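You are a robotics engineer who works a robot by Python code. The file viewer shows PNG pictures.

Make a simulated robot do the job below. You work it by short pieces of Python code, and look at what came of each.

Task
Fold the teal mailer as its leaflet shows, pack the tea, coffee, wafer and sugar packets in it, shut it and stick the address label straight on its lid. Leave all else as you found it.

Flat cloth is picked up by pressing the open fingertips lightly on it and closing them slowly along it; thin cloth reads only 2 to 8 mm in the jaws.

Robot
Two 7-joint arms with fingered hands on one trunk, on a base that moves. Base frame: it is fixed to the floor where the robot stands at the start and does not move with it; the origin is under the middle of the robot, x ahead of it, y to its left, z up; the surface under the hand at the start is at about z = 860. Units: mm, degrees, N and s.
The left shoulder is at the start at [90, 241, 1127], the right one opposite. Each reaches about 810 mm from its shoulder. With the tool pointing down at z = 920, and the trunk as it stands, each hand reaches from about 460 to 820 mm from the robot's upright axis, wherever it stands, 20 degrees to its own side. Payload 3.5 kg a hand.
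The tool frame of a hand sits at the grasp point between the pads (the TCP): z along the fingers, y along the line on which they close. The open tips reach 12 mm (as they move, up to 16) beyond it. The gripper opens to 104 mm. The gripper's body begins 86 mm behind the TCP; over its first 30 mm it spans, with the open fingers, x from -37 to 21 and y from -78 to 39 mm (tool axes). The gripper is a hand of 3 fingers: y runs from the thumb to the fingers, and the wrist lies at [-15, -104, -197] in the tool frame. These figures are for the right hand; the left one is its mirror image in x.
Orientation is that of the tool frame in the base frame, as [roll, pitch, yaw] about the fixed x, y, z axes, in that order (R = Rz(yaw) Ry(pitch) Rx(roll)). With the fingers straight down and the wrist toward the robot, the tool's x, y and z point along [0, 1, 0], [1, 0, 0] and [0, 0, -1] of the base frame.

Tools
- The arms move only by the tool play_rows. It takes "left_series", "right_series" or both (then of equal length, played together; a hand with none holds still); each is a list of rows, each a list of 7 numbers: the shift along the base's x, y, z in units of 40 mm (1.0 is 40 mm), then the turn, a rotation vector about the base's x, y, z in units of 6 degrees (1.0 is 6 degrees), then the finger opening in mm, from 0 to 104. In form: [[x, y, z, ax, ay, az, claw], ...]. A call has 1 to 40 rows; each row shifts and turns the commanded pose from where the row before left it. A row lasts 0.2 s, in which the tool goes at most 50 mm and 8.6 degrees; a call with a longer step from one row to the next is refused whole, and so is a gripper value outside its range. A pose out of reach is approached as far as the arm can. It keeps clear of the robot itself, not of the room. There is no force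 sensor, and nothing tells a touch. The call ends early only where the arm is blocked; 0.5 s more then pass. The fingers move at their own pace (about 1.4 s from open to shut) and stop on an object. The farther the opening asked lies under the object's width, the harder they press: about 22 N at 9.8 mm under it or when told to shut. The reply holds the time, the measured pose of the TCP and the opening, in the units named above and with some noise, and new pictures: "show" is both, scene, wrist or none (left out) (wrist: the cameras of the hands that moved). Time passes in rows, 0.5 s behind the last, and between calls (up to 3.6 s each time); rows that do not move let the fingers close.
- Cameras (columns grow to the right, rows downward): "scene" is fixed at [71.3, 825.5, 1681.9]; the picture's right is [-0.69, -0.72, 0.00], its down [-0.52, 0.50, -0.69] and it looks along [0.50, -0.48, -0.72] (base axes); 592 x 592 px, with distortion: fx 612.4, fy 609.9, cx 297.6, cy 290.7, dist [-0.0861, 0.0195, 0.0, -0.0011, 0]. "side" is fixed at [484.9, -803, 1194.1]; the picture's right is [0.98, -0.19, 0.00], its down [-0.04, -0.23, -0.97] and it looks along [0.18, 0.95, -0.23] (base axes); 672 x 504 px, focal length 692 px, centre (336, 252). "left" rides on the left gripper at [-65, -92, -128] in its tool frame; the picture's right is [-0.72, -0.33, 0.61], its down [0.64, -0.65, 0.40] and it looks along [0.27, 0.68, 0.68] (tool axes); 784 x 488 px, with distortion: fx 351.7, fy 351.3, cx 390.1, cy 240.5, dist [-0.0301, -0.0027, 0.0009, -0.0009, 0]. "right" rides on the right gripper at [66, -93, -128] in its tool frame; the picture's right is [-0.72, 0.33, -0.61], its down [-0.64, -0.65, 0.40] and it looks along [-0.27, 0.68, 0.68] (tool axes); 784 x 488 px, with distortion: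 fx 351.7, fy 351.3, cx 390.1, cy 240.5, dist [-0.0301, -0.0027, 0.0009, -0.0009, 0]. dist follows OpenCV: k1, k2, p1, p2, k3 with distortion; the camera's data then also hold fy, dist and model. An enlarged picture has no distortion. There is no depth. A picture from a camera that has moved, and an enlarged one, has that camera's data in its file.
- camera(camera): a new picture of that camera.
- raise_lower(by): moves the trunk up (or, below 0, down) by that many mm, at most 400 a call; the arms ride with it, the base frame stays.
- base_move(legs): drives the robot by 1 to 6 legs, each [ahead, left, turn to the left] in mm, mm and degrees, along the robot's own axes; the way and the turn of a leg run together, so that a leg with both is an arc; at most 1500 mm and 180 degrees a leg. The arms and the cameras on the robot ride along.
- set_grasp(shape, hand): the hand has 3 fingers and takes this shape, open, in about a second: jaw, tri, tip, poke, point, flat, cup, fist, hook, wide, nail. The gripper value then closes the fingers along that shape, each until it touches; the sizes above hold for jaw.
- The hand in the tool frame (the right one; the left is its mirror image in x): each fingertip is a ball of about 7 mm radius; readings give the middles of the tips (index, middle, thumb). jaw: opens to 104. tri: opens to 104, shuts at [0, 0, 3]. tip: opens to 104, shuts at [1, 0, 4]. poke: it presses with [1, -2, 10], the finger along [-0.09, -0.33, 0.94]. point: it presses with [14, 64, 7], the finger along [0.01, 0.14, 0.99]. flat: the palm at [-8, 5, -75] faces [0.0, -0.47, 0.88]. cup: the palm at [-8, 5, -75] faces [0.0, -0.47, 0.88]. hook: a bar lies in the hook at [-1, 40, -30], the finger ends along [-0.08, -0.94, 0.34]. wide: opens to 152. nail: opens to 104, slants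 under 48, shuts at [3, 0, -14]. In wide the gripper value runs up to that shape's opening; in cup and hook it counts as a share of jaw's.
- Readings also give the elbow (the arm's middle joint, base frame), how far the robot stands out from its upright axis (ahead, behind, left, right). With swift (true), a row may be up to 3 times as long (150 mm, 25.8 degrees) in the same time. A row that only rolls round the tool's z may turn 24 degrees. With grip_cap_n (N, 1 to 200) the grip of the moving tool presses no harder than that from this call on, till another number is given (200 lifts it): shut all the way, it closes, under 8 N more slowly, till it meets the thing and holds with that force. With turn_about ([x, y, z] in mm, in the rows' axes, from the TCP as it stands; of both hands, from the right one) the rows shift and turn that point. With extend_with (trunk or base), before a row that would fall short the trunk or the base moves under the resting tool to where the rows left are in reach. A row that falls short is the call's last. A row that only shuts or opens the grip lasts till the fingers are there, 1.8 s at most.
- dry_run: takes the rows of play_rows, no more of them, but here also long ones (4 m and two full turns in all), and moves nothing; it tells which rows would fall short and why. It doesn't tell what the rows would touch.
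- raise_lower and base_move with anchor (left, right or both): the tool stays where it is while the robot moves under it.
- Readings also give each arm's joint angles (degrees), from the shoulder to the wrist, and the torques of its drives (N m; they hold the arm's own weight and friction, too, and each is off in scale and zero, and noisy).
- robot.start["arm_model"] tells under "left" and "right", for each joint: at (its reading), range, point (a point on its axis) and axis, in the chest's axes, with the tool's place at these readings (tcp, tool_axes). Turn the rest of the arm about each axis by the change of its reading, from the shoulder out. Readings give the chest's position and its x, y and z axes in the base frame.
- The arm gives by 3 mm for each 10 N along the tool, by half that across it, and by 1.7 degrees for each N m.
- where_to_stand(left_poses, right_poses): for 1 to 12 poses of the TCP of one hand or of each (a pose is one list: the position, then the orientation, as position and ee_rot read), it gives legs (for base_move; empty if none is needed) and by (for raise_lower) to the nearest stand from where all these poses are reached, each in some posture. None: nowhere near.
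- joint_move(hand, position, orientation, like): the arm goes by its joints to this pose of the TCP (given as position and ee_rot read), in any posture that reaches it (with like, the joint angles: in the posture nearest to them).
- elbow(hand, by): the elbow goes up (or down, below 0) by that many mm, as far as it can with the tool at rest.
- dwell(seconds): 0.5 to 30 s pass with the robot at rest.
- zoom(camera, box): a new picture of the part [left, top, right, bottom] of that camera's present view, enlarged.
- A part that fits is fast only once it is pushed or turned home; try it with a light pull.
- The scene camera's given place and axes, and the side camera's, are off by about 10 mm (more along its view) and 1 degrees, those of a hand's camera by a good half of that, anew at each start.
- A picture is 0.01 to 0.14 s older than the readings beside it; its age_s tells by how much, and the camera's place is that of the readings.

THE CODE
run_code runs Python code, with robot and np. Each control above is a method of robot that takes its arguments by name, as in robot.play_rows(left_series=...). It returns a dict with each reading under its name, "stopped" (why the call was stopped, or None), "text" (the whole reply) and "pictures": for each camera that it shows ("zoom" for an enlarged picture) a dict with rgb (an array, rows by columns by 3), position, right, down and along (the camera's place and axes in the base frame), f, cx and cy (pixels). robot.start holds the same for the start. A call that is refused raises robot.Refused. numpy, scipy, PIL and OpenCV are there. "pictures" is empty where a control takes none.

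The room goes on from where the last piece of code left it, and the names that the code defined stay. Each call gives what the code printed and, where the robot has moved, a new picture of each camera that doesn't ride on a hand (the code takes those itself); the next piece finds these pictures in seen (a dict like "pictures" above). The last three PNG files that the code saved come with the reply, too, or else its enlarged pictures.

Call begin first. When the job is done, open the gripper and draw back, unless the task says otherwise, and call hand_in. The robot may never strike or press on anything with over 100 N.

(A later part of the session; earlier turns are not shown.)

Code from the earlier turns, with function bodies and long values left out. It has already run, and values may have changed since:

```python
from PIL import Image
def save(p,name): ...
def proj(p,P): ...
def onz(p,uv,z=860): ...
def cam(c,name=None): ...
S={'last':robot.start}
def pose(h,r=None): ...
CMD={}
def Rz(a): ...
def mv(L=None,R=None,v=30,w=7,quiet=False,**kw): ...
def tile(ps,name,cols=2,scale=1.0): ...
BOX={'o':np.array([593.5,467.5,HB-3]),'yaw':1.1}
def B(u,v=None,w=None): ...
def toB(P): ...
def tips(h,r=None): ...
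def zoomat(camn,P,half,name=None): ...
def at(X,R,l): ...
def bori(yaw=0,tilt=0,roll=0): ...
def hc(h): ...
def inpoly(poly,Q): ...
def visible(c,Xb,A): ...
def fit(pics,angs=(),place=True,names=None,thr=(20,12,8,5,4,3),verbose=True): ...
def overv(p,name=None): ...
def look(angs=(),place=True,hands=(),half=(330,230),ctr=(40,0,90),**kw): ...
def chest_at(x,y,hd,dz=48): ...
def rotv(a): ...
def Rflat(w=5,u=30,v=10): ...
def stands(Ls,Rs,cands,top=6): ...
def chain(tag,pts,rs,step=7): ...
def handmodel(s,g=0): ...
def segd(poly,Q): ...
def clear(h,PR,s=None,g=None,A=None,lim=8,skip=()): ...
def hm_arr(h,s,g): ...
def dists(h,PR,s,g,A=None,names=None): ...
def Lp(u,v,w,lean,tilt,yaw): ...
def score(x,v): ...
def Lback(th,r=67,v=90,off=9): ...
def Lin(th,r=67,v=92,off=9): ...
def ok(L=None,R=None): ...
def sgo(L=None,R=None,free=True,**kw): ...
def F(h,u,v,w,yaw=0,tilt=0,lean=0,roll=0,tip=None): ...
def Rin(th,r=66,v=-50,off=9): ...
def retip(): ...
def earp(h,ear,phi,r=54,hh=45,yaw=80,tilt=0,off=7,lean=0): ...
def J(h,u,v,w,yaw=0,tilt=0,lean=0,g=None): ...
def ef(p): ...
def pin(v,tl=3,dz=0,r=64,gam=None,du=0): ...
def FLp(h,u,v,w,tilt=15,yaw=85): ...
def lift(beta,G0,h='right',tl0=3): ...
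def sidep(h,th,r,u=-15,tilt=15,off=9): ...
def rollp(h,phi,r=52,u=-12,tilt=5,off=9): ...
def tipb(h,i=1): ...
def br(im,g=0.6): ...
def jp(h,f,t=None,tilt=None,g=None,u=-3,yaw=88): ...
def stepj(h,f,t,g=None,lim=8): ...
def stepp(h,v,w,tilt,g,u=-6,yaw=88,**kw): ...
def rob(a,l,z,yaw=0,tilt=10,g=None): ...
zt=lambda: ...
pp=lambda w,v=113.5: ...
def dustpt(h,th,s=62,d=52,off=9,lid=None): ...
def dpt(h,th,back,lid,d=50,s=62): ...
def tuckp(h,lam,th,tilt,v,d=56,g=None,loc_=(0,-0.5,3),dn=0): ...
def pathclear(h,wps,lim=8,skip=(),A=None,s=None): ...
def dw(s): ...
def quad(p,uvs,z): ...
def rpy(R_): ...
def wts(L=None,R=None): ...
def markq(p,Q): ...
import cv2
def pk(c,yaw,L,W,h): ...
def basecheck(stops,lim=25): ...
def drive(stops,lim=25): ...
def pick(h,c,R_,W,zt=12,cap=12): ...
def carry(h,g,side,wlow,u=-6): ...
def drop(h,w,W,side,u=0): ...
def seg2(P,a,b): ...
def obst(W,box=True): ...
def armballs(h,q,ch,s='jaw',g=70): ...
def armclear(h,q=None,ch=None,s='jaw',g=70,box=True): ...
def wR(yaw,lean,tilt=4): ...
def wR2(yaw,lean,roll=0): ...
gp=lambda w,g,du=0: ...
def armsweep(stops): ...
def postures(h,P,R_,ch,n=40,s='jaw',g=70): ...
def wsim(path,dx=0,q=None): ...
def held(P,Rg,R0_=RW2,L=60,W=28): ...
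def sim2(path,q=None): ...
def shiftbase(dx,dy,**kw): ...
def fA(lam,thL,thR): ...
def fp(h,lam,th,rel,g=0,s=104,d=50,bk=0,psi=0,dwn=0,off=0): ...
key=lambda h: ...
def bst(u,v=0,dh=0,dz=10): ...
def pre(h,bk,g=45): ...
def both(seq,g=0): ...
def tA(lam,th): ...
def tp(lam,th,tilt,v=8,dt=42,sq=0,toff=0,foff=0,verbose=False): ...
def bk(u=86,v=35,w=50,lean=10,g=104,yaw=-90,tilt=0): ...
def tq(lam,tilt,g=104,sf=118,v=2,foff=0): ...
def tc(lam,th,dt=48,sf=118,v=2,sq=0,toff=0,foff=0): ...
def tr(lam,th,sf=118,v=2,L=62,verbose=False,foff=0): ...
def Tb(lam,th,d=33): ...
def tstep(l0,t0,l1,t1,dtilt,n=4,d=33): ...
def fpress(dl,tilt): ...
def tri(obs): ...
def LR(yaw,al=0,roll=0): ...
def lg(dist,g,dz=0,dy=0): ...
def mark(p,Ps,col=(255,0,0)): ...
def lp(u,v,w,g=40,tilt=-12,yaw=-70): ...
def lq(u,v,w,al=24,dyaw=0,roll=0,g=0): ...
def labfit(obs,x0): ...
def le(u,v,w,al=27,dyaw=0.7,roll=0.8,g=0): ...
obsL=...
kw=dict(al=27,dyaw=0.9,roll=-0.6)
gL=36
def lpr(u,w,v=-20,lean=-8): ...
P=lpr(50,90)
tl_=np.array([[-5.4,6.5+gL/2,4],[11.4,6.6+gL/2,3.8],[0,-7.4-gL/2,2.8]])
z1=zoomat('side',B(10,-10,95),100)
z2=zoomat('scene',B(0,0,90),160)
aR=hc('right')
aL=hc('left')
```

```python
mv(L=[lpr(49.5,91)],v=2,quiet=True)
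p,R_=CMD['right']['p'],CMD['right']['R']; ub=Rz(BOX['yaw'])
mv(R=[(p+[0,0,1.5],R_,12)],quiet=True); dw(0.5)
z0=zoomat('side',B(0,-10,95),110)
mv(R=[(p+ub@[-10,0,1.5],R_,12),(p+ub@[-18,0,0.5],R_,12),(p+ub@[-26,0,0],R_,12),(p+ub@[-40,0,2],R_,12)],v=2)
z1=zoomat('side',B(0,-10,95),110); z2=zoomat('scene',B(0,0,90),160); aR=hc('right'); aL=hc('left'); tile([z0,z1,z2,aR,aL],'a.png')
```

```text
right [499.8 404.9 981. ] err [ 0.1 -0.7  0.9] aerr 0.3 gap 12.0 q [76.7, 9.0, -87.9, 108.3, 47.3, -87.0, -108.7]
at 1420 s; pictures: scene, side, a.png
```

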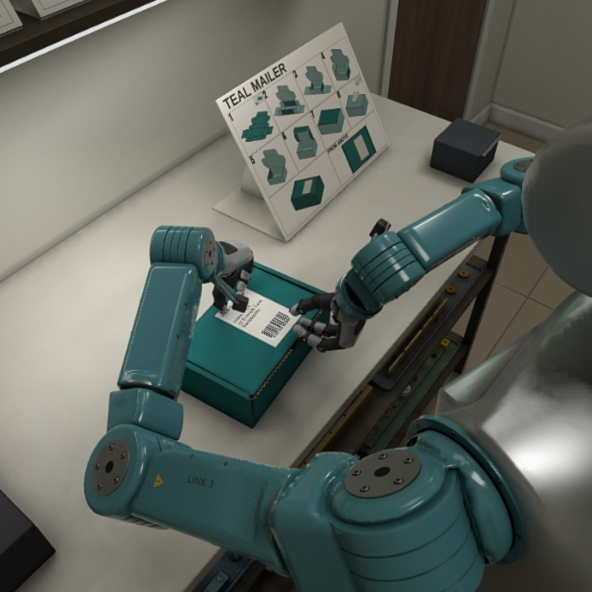

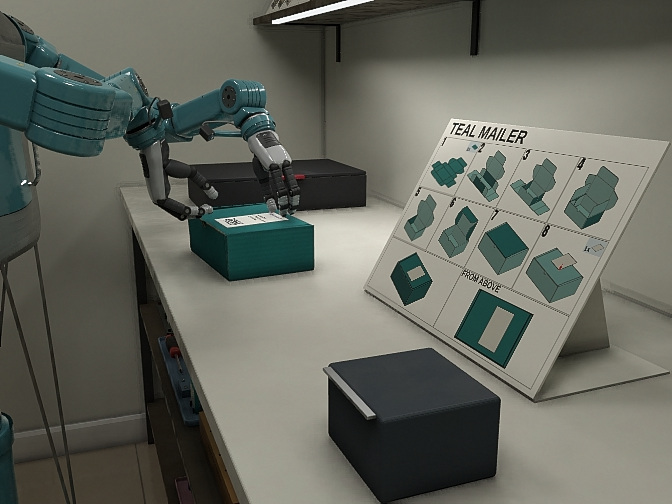

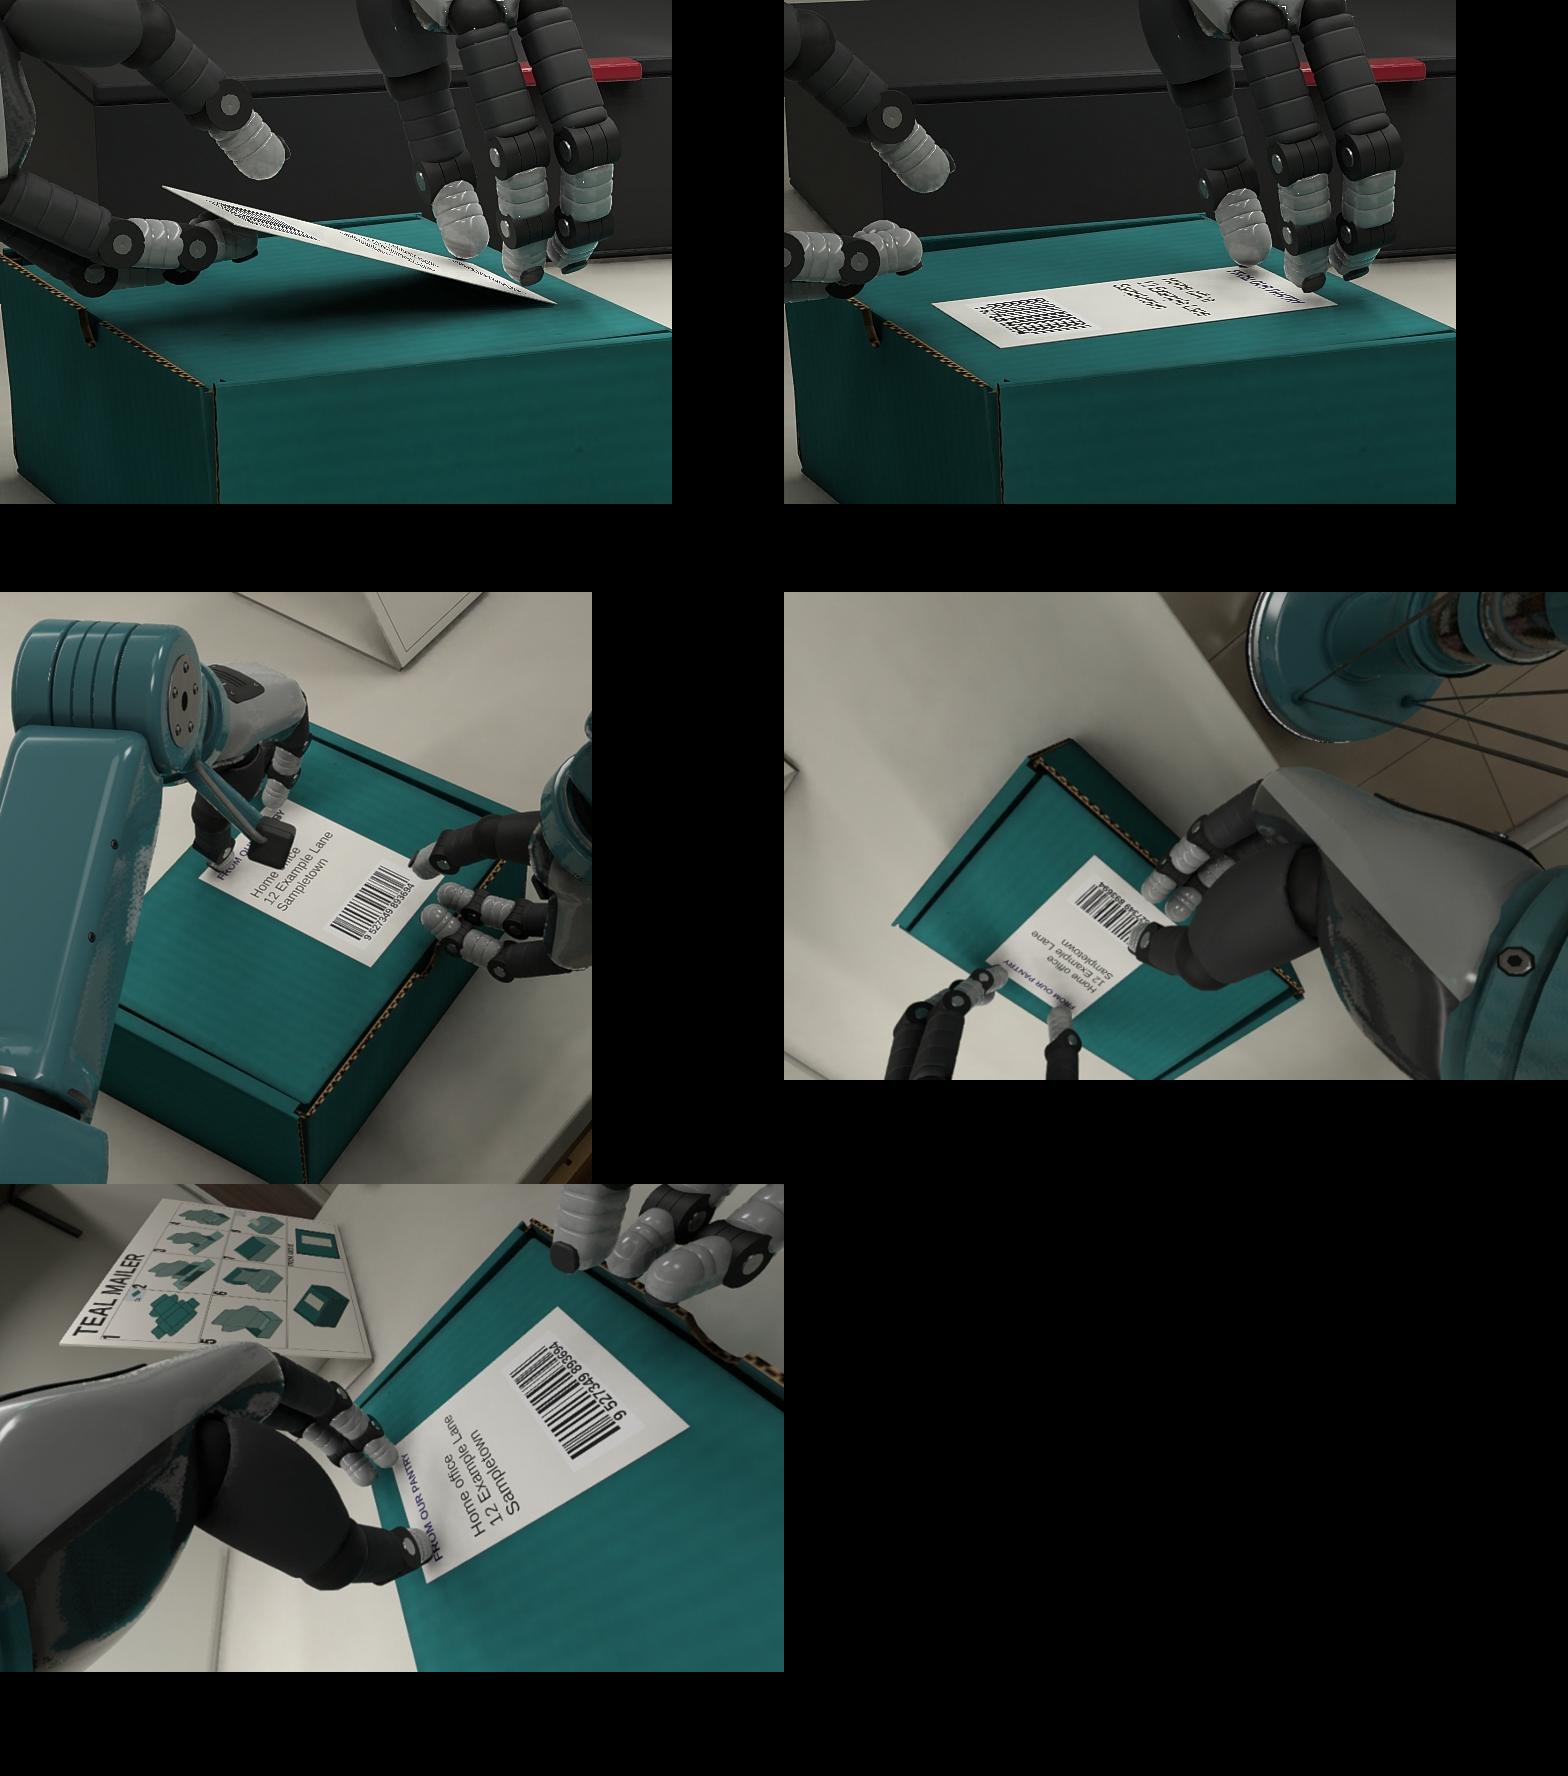

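```python
p,R_=CMD['right']['p'],CMD['right']['R']
sgo(R=[(p+ub@[-25,0,25],R_,12),(p+ub@[-30,-90,70],R_,12)],v=15,quiet=True)
sgo(L=[lpr(50,110)],v=5,quiet=True); sgo(L=[lpr(40,190,170)],v=25,quiet=True)
z2=zoomat('scene',B(0,0,80),150); aL=hc('left')
Image.fromarray(cv2.resize(z2['rgb'],None,fx=2,fy=2,interpolation=cv2.INTER_CUBIC)).save('a.png'); save(aL,'b.png')
```

```text
at 1426 s; pictures: scene, side, a.png, b.png
```

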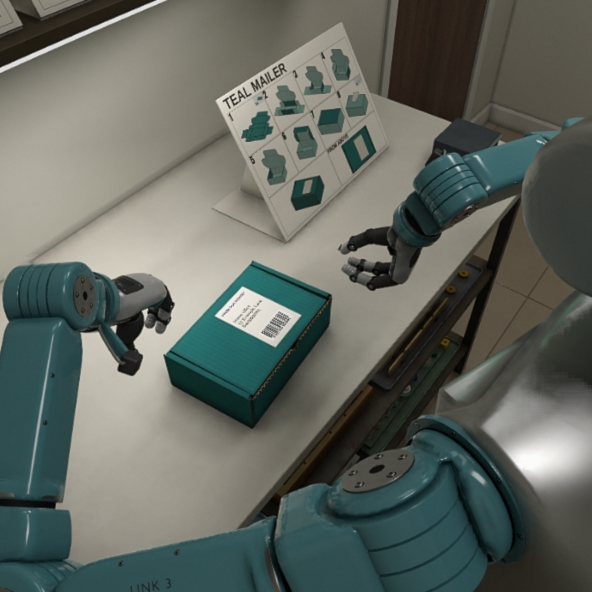

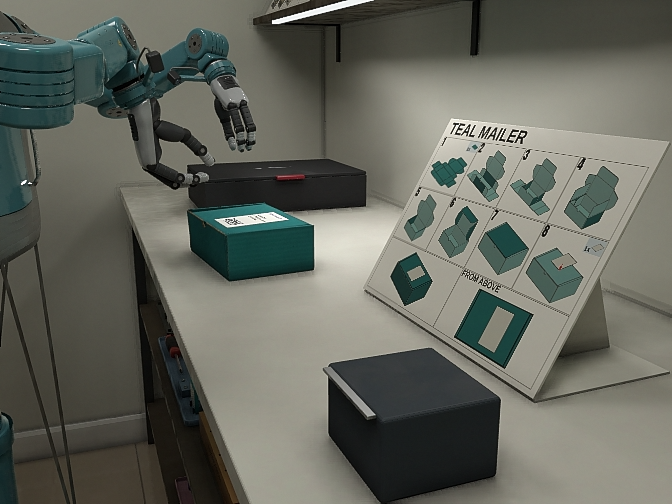

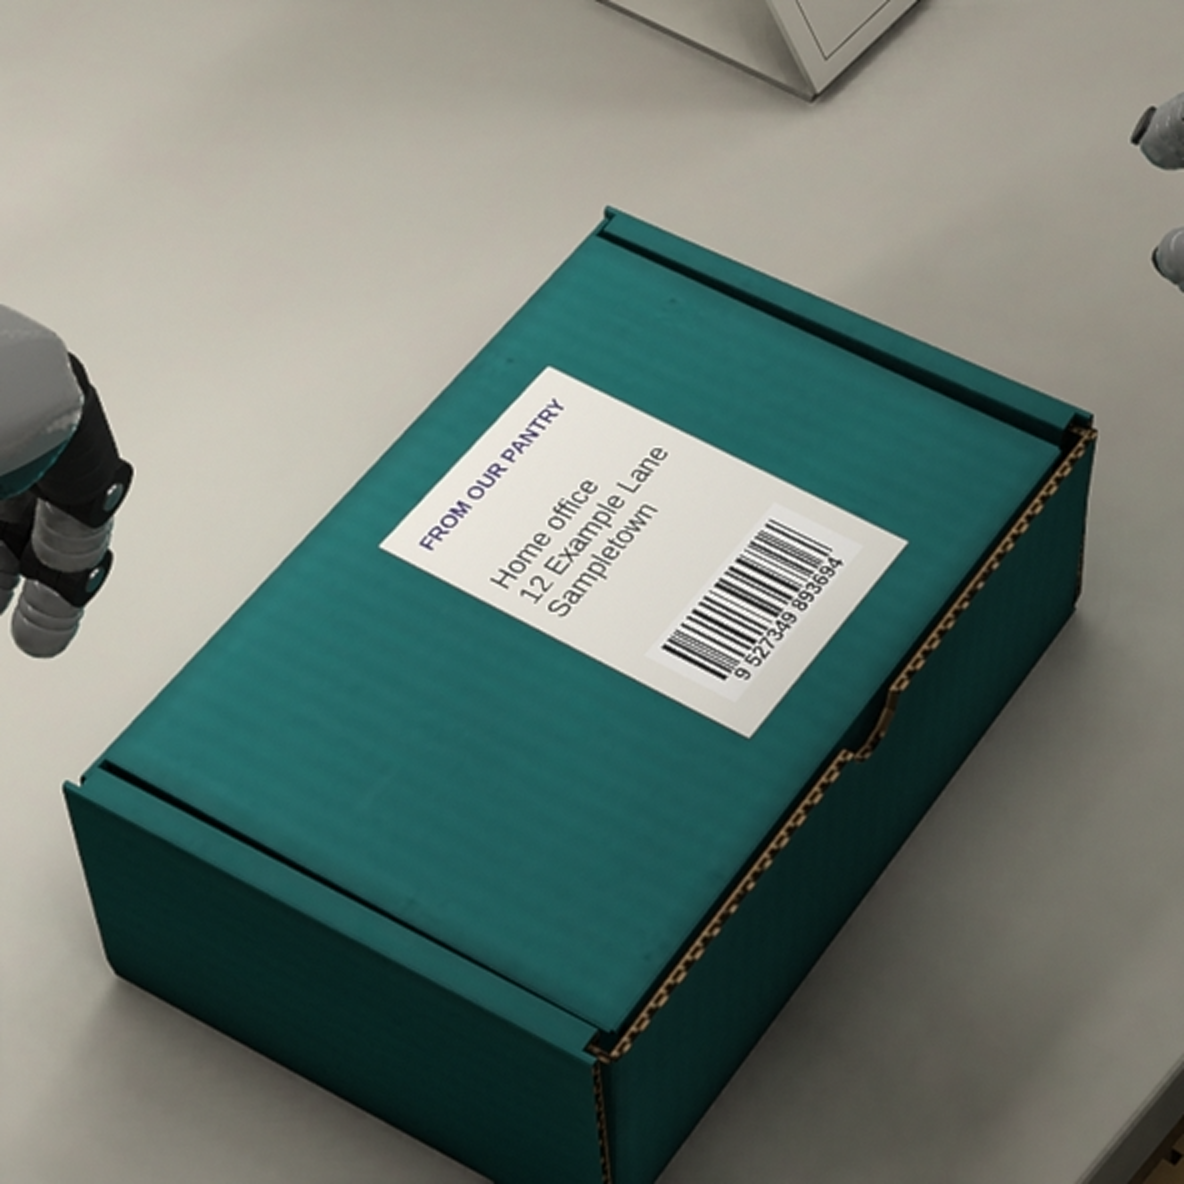

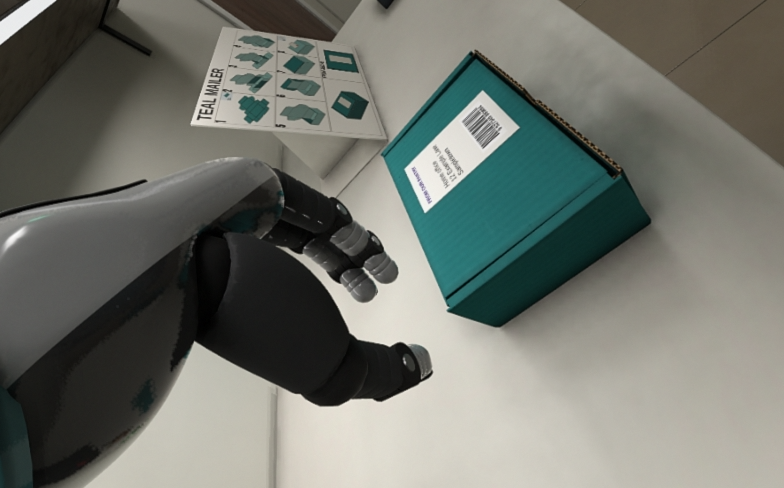

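```python
def lidmeas(src,labp,img):
    dst=np.float32([(-107.5,74.5),(107.5,74.5),(107.5,-74.5),(-107.5,-74.5)]); Hh=cv2.getPerspectiveTransform(np.float32(src),dst)
    q=cv2.perspectiveTransform(np.float32([labp]),Hh)[0]; print(np.round(q,1).tolist(),'centre',q.mean(0).round(1))
    print('angles',[round(float((np.degrees(np.arctan2(*(q[(i+1)%4]-q[i])[::-1]))+45)%90-45),1) for i in range(4)])
    Hv=cv2.getPerspectiveTransform(np.float32(src),np.float32([(400+3*x,300-3*y) for x,y in dst])); Image.fromarray(cv2.warpPerspective(img,Hv,(800,600))).save('a.png')
lidmeas([(101,760),(598,235),(1062,448),(615,1034)],[(379,547),(549,366),(908,542),(749,738)],cv2.resize(z2['rgb'],None,fx=2,fy=2,interpolation=cv2.INTER_CUBIC))
```

```text
[[-17.299999237060547, 58.099998474121094], [58.70000076293945, 57.599998474121094], [56.900001525878906, -56.29999923706055], [-19.0, -55.20000076293945]] centre [19.8  1.1]
angles [-0.4, -0.9, -0.8, -0.9]
at 1426 s; pictures: a.png
```

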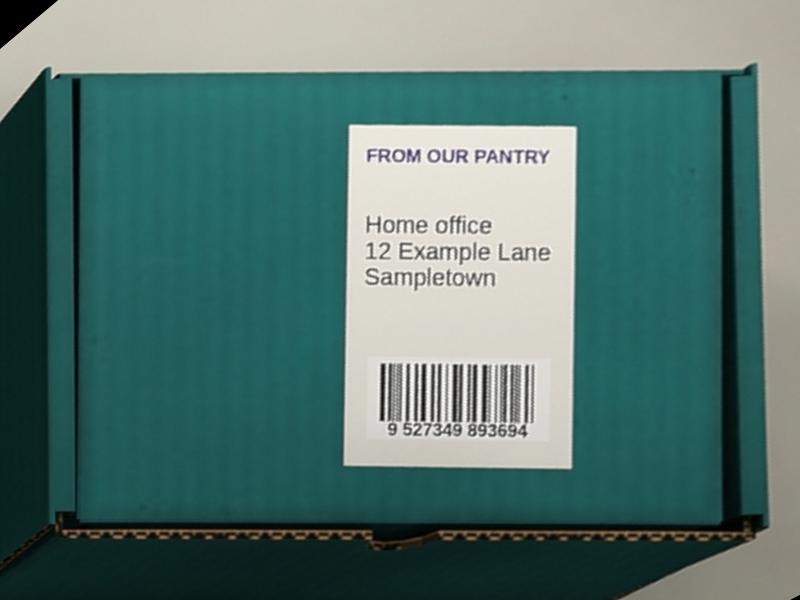

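```python
wl=lambda u: 88.2+u*0.037
def pressat(u,v=-20.5,ov=4.0,hold=0.8):
    sgo(L=[lpr(u,wl(u)+9,v)],v=20,quiet=True); sgo(L=[lpr(u,wl(u)+3,v),lpr(u,wl(u)-ov,v)],v=2.5,quiet=True); dw(hold)
    e=pose('left')[0]-CMD['left']['p']; print(u,'lag',e.round(1),np.round(toB(tips('left')),1).tolist())
    mv(L=[lpr(u,wl(u)+9,v)],v=5,quiet=True)
gL=0
sgo(L=[lpr(10,140,40),lpr(0,110,-20.5)],v=25,quiet=True,grip_cap_n=20); dw(0.5)
pressat(0,hold=1.5)
gL=36; mv(L=[lpr(0,wl(0)+12,-20.5)],quiet=True); dw(0.6)
for u in (0,25,47): pressat(u)
z1=zoomat('side',B(0,-10,95),110); z2=zoomat('scene',B(0,0,90),160); tile([z1,z2],'a.png')
```

```text
0 lag [-1.2  2.1  4.4] [[-2.4, -20.3, 87.8], [13.8, -17.8, 90.9], [3.5, -14.5, 90.9]]
0 lag [ 1.3 -0.6  4.7] [[0.7, -47.2, 89.0], [17.7, -45.4, 91.6], [1.0, 4.7, 89.2]]
25 lag [0.6 0.7 3.5] [[25.2, -45.8, 88.5], [42.2, -44.0, 91.2], [25.6, 6.6, 89.0]]
47 lag [-0.4 -0.8  4.9] [[45.9, -47.0, 90.7], [62.9, -45.2, 93.3], [45.9, 4.6, 91.7]]
at 1448 s; pictures: scene, side, a.png
```

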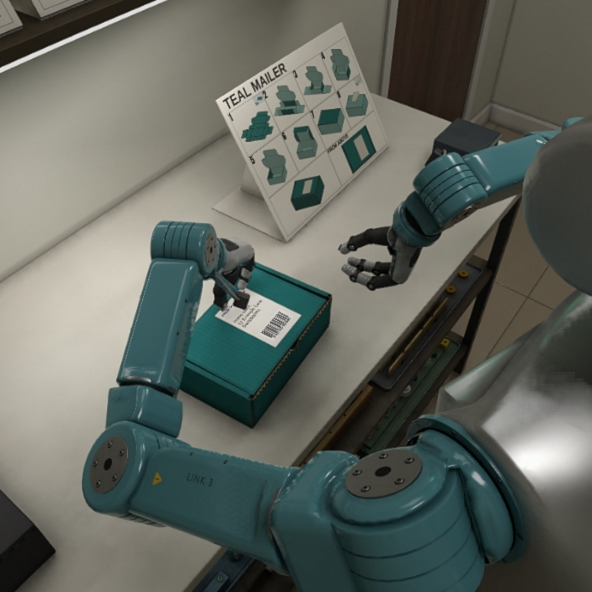

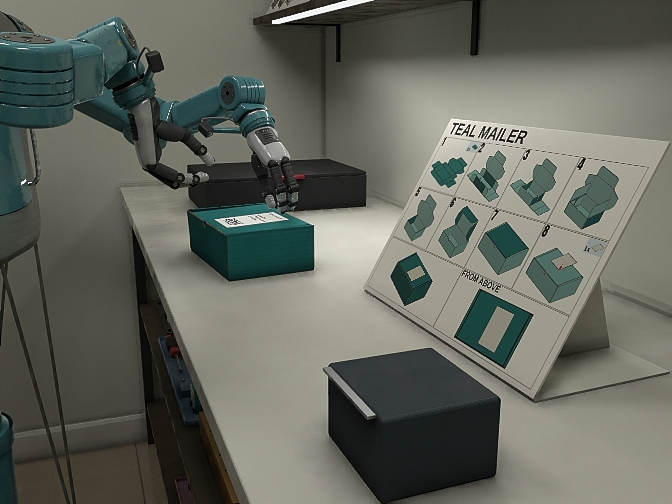

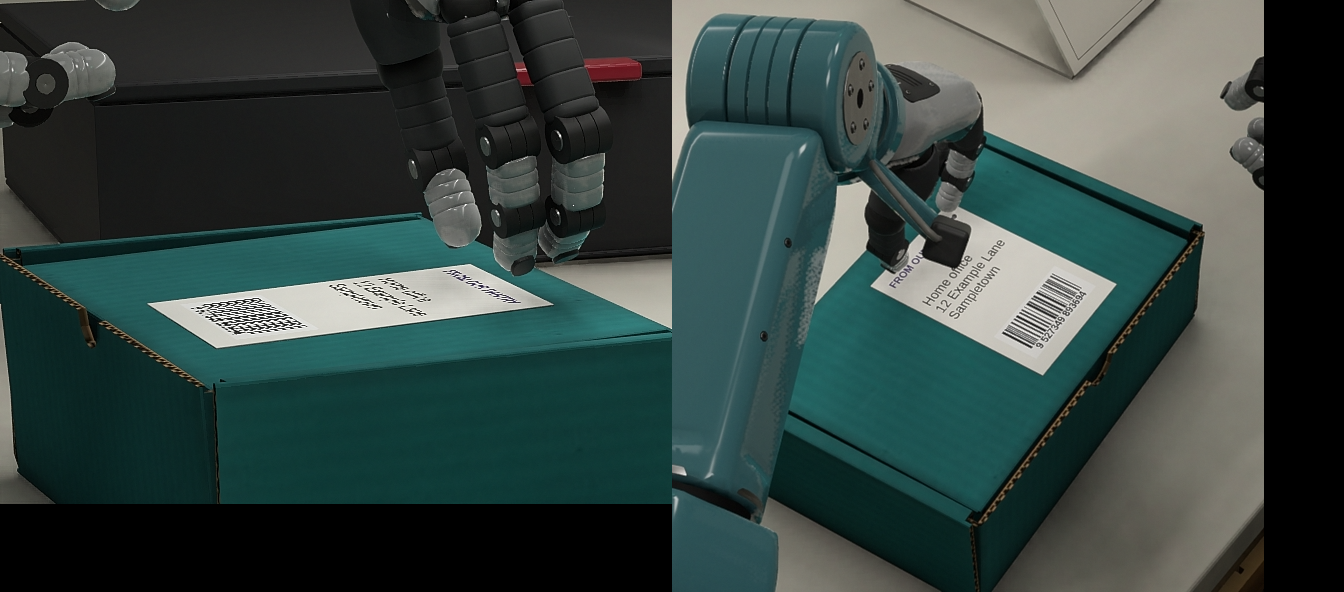

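```python
for u in (-25,-47): pressat(u)
gL=6; mv(L=[lpr(-40,wl(-40)+12,-20.5)],quiet=True); dw(0.6)
for u in (-44,-22,22,44): pressat(u,hold=0.6)
sgo(L=[lpr(40,150,60)],v=20,quiet=True)
z1=zoomat('side',B(0,-10,95),110); z2=zoomat('scene',B(0,0,80),150); tile([z1,z2],'a.png')
```

```text
-25 lag [ 1.1 -1.4  4.3] [[-24.8, -47.9, 87.6], [-7.8, -46.2, 90.2], [-24.8, 3.6, 88.2]]
-47 lag [-1.5 -1.5  4.7] [[-49.4, -47.3, 87.1], [-32.4, -45.5, 89.7], [-48.8, 3.5, 87.1]]
-44 lag [0.7 1.1 4.2] [[-44.2, -30.1, 85.3], [-28.4, -29.0, 89.0], [-41.2, -7.6, 88.0]]
-22 lag [ 0.9 -0.2  4.1] [[-23.3, -31.4, 86.7], [-7.0, -30.2, 88.8], [-19.5, -10.4, 87.5]]
22 lag [-2.1 -0.3  3.8] [[17.4, -29.4, 88.5], [34.1, -29.6, 90.2], [21.5, -9.8, 88.8]]
44 lag [ 1.2 -0.2  3.8] [[43.7, -32.3, 88.4], [59.3, -30.3, 91.1], [46.9, -10.3, 89.5]]
at 1475 s; pictures: scene, side, a.png
```

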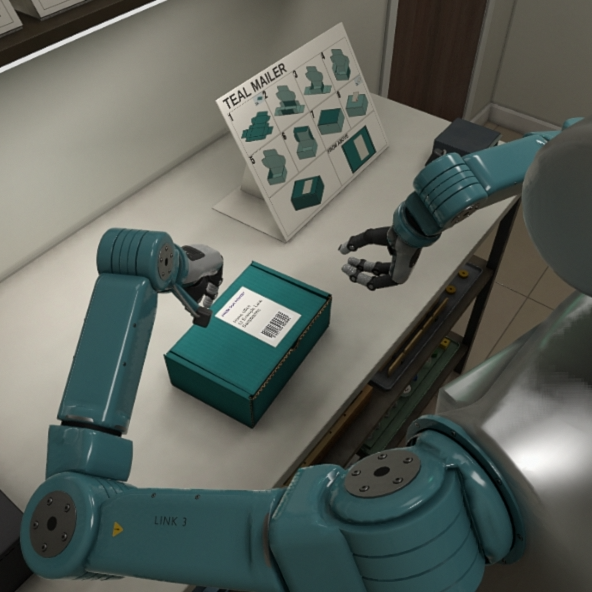

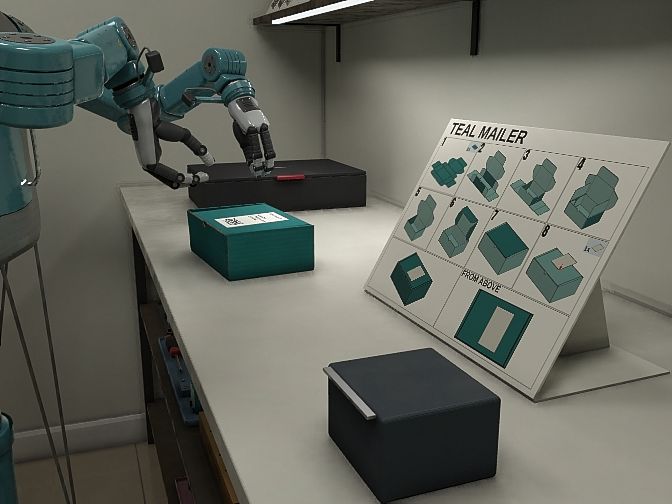

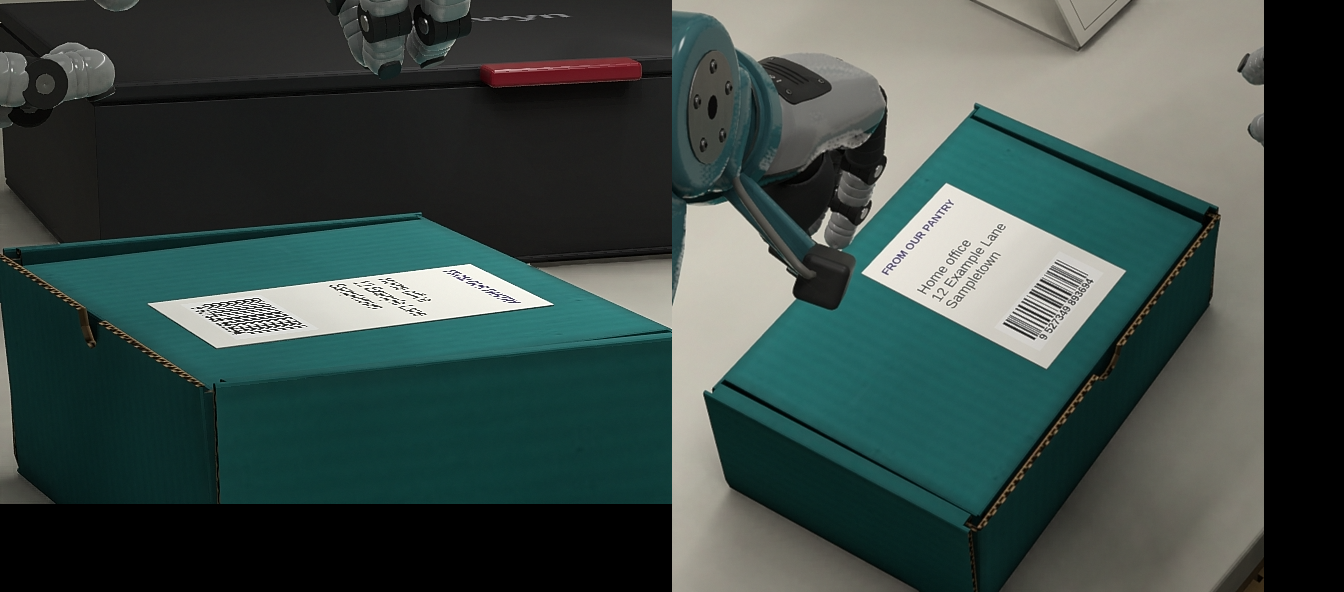

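```python
def labctr(p):
    g_=p['rgb'].astype(int); m=((g_.min(2)>165)).astype(np.uint8); uv=proj(p,B(25,-20,82))[0].astype(int)
    n,lb=cv2.connectedComponents(m); k=np.bincount(lb[uv[1]-15:uv[1]+15,uv[0]-15:uv[0]+15].ravel())[1:].argmax()+1
    hull=cv2.convexHull(np.argwhere(lb==k)[:,::-1].astype(np.int32)); Q=toB(onz(p,hull[:,0].astype(float),861+81))[:,:2].astype(np.float32)
    return cv2.minAreaRect(Q)
zb=z2; print(labctr(zb))
gL=6
sgo(L=[lpr(0,wl(0)+12,-22)],v=20,quiet=True); sgo(L=[lpr(0,wl(0)+3,-22),lpr(0,wl(0)-1.8,-22)],v=2.5)
mv(L=[lpr(0,wl(0)-1.8,-13)],v=1.5)
mv(L=[lpr(0,wl(0)+10,-13)],v=5,quiet=True); sgo(L=[lpr(40,150,60)],v=20,quiet=True)
z2=zoomat('scene',B(0,0,80),150); print(labctr(z2))
df=np.abs(z2['rgb'].astype(int)-zb['rgb']).sum(2).clip(0,255).astype(np.uint8); tile([z2['rgb'],np.dstack([df]*3)],'a.png')
```

```text
((-1.0041313171386719, -20.350879669189453), (75.94734191894531, 116.55005645751953), 88.49870300292969)
left [578.1 422.9 953.2] err [-0.3 -1.9  2. ] aerr 0.2 gap 6.1 q [53.3, 31.3, -50.2, 100.2, 54.9, -67.8, -10.3]
left [575.3 433.1 951.9] err [-0.8 -0.3  0.7] aerr 0.2 gap 6.6 q [52.7, 32.8, -49.7, 101.4, 55.5, -67.8, -10.5]
((-0.971343994140625, -20.35173797607422), (75.94734191894531, 116.48445892333984), 88.49871826171875)
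at 1482 s; pictures: scene, side, a.png
```

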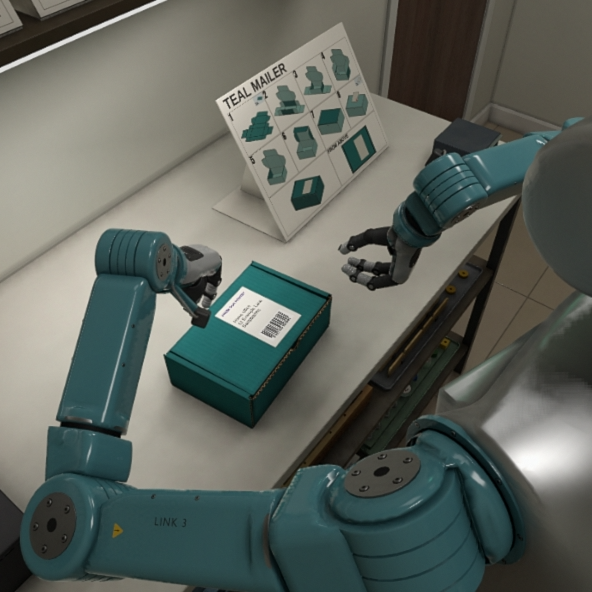

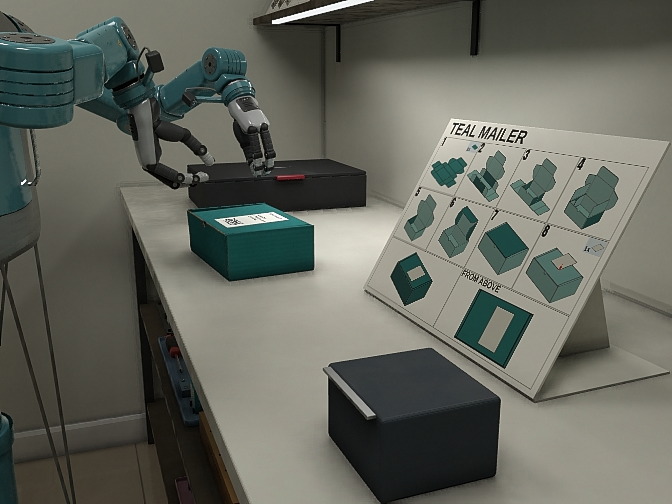

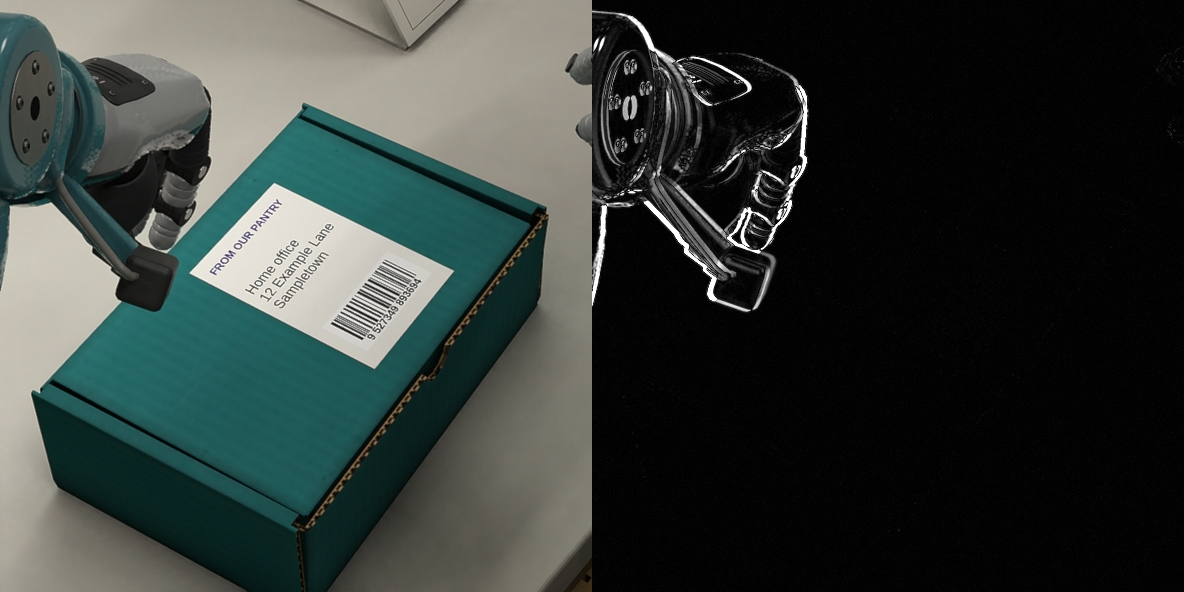

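```python
p,R_=pose('right')
sgo(L=[J('left',-20,220,260,-50,5,0,g=90)],R=[(p+[0,-40,70],R_,90)],v=25)
st=[(-220,380,-10)]; print(basecheck(st),armsweep(st)); drive(st)
dw(15)
print(pose('left')[0],pose('right')[0],S['last']['left_finger_gap'],S['last']['right_finger_gap'])
s1=cam('scene'); s2=cam('side'); o1=robot.start['pictures']['scene']['rgb']; o2=robot.start['pictures']['side']['rgb']
bl=lambda a,b: np.dstack([cv2.cvtColor(a,cv2.COLOR_RGB2GRAY)]+[cv2.cvtColor(b,cv2.COLOR_RGB2GRAY)]*2)
tile([o1,o2,bl(o1,s1['rgb']),bl(o2,s2['rgb'])],'a.png')
z1=zoomat('side',B(0,0,60),150); z2=zoomat('scene',B(0,0,60),170); tile([z1,z2],'b.png')
```

```text
left [ 492.   651.6 1120.8] err [-1.9 -1.2 -0.2] aerr 0.2 gap 88.1 q [40.5, 89.6, -19.8, 134.3, 84.6, -62.0, 23.4]
right [ 494.3  270.6 1118.5] err [ 2.1 -0.2 -0.3] aerr 0.2 gap 87.3 q [89.4, 32.7, -71.5, 123.8, 70.8, -93.7, -119.7]
{} {}
base [-222.0, 382.9, -10.7] None
[ 229.5  609.1 1121.2] [ 229.5  228.5 1119. ] 89.9 89.1
at 1502 s; pictures: scene, side, a.png, b.png
```

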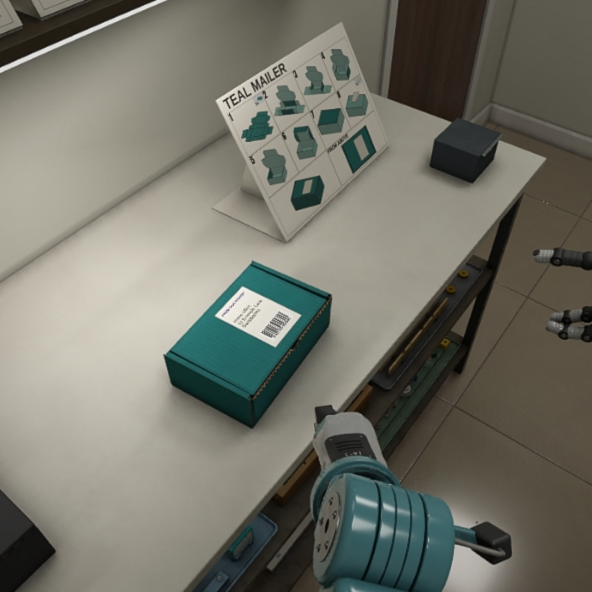

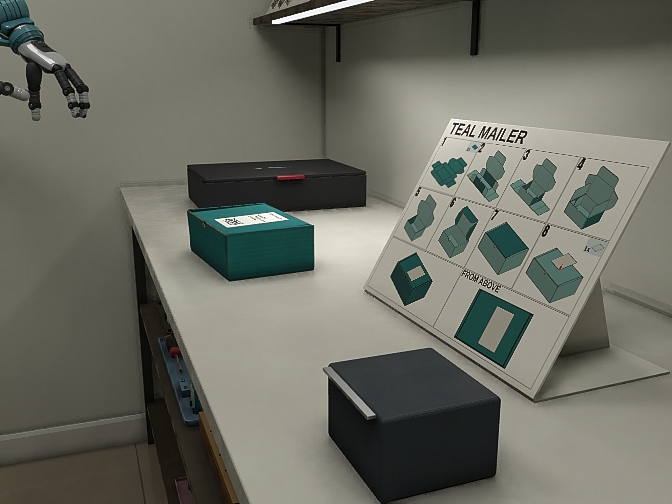

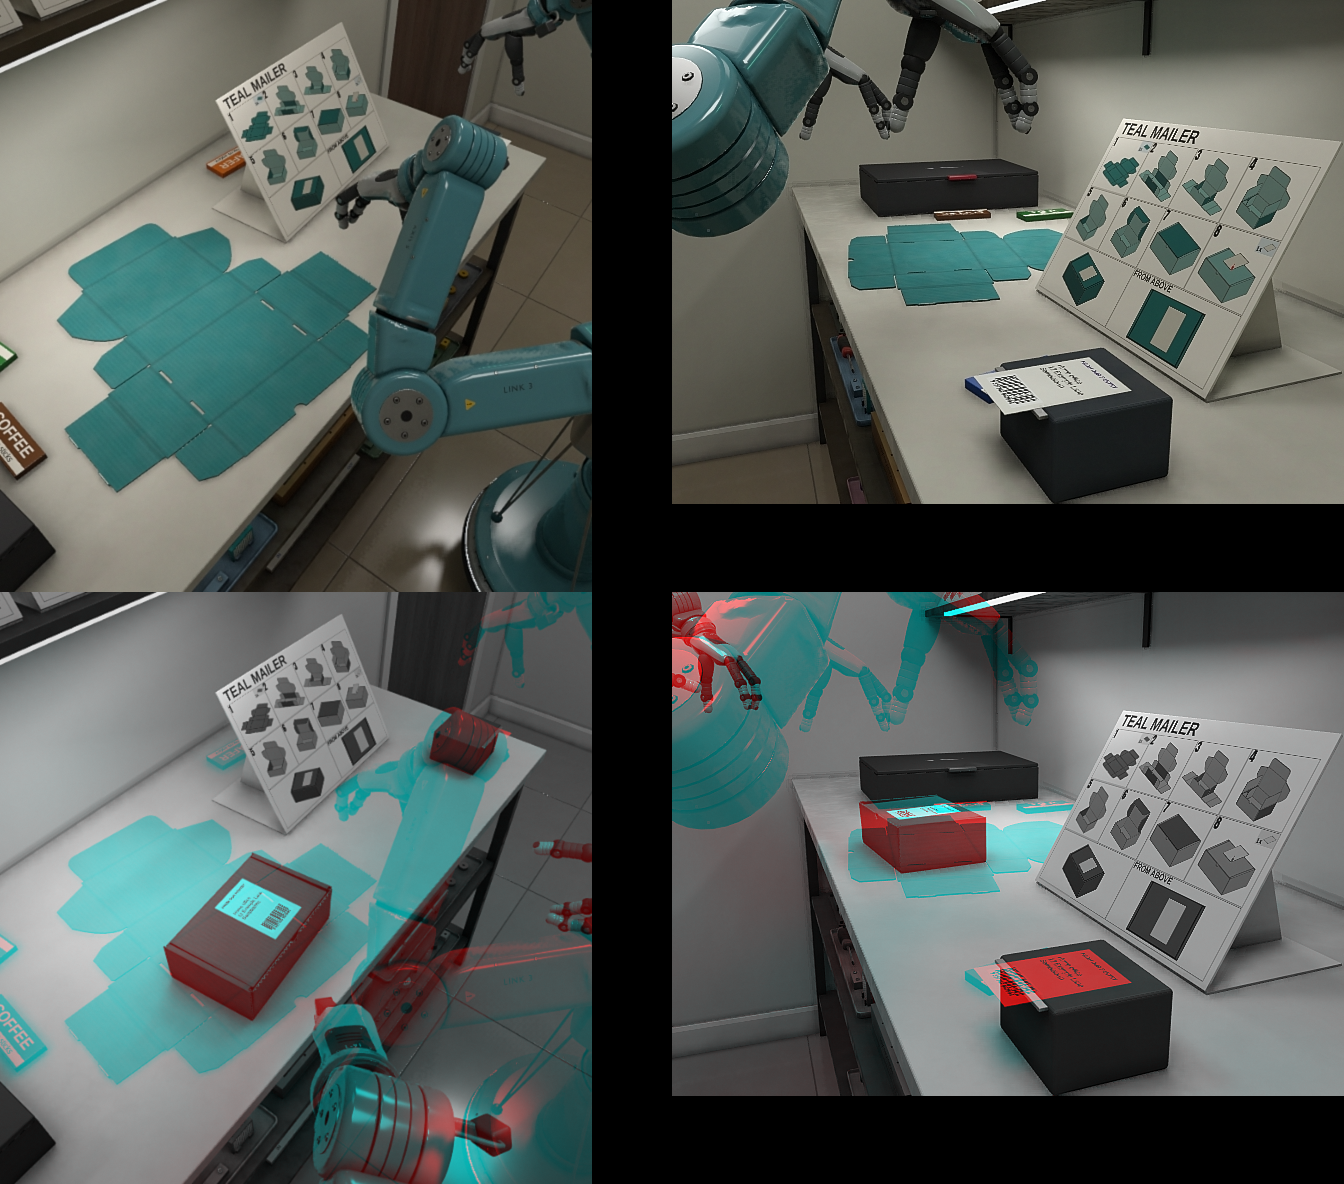

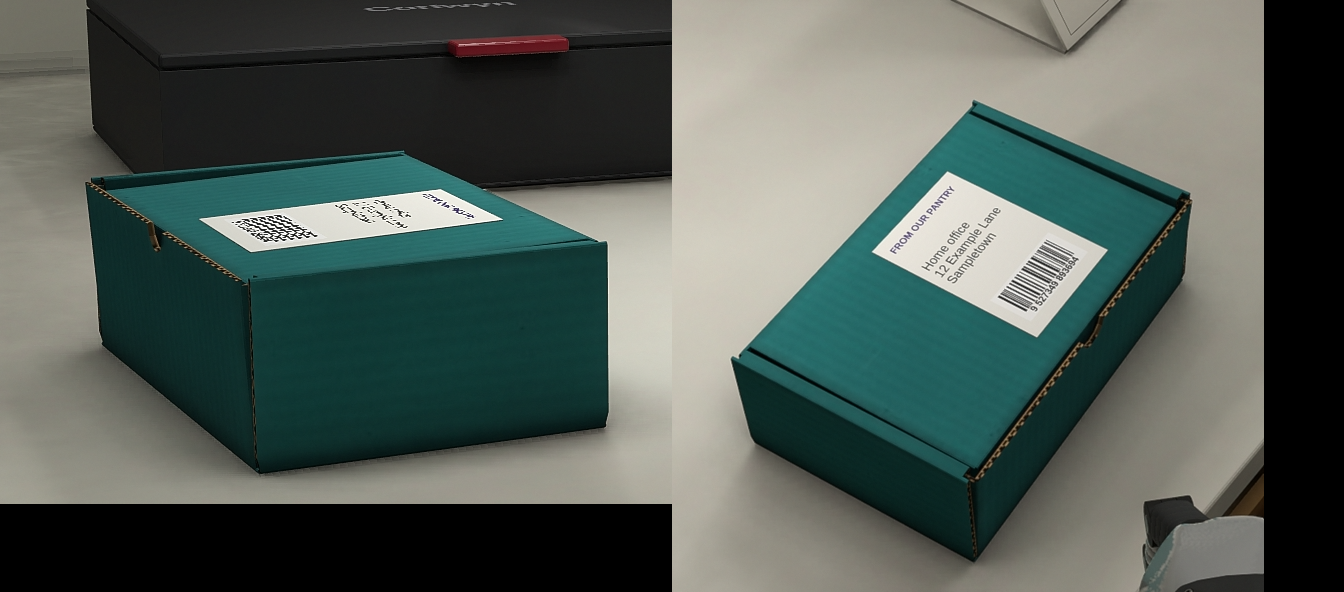

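Request:
hand_in()

```text
Handed in.
```

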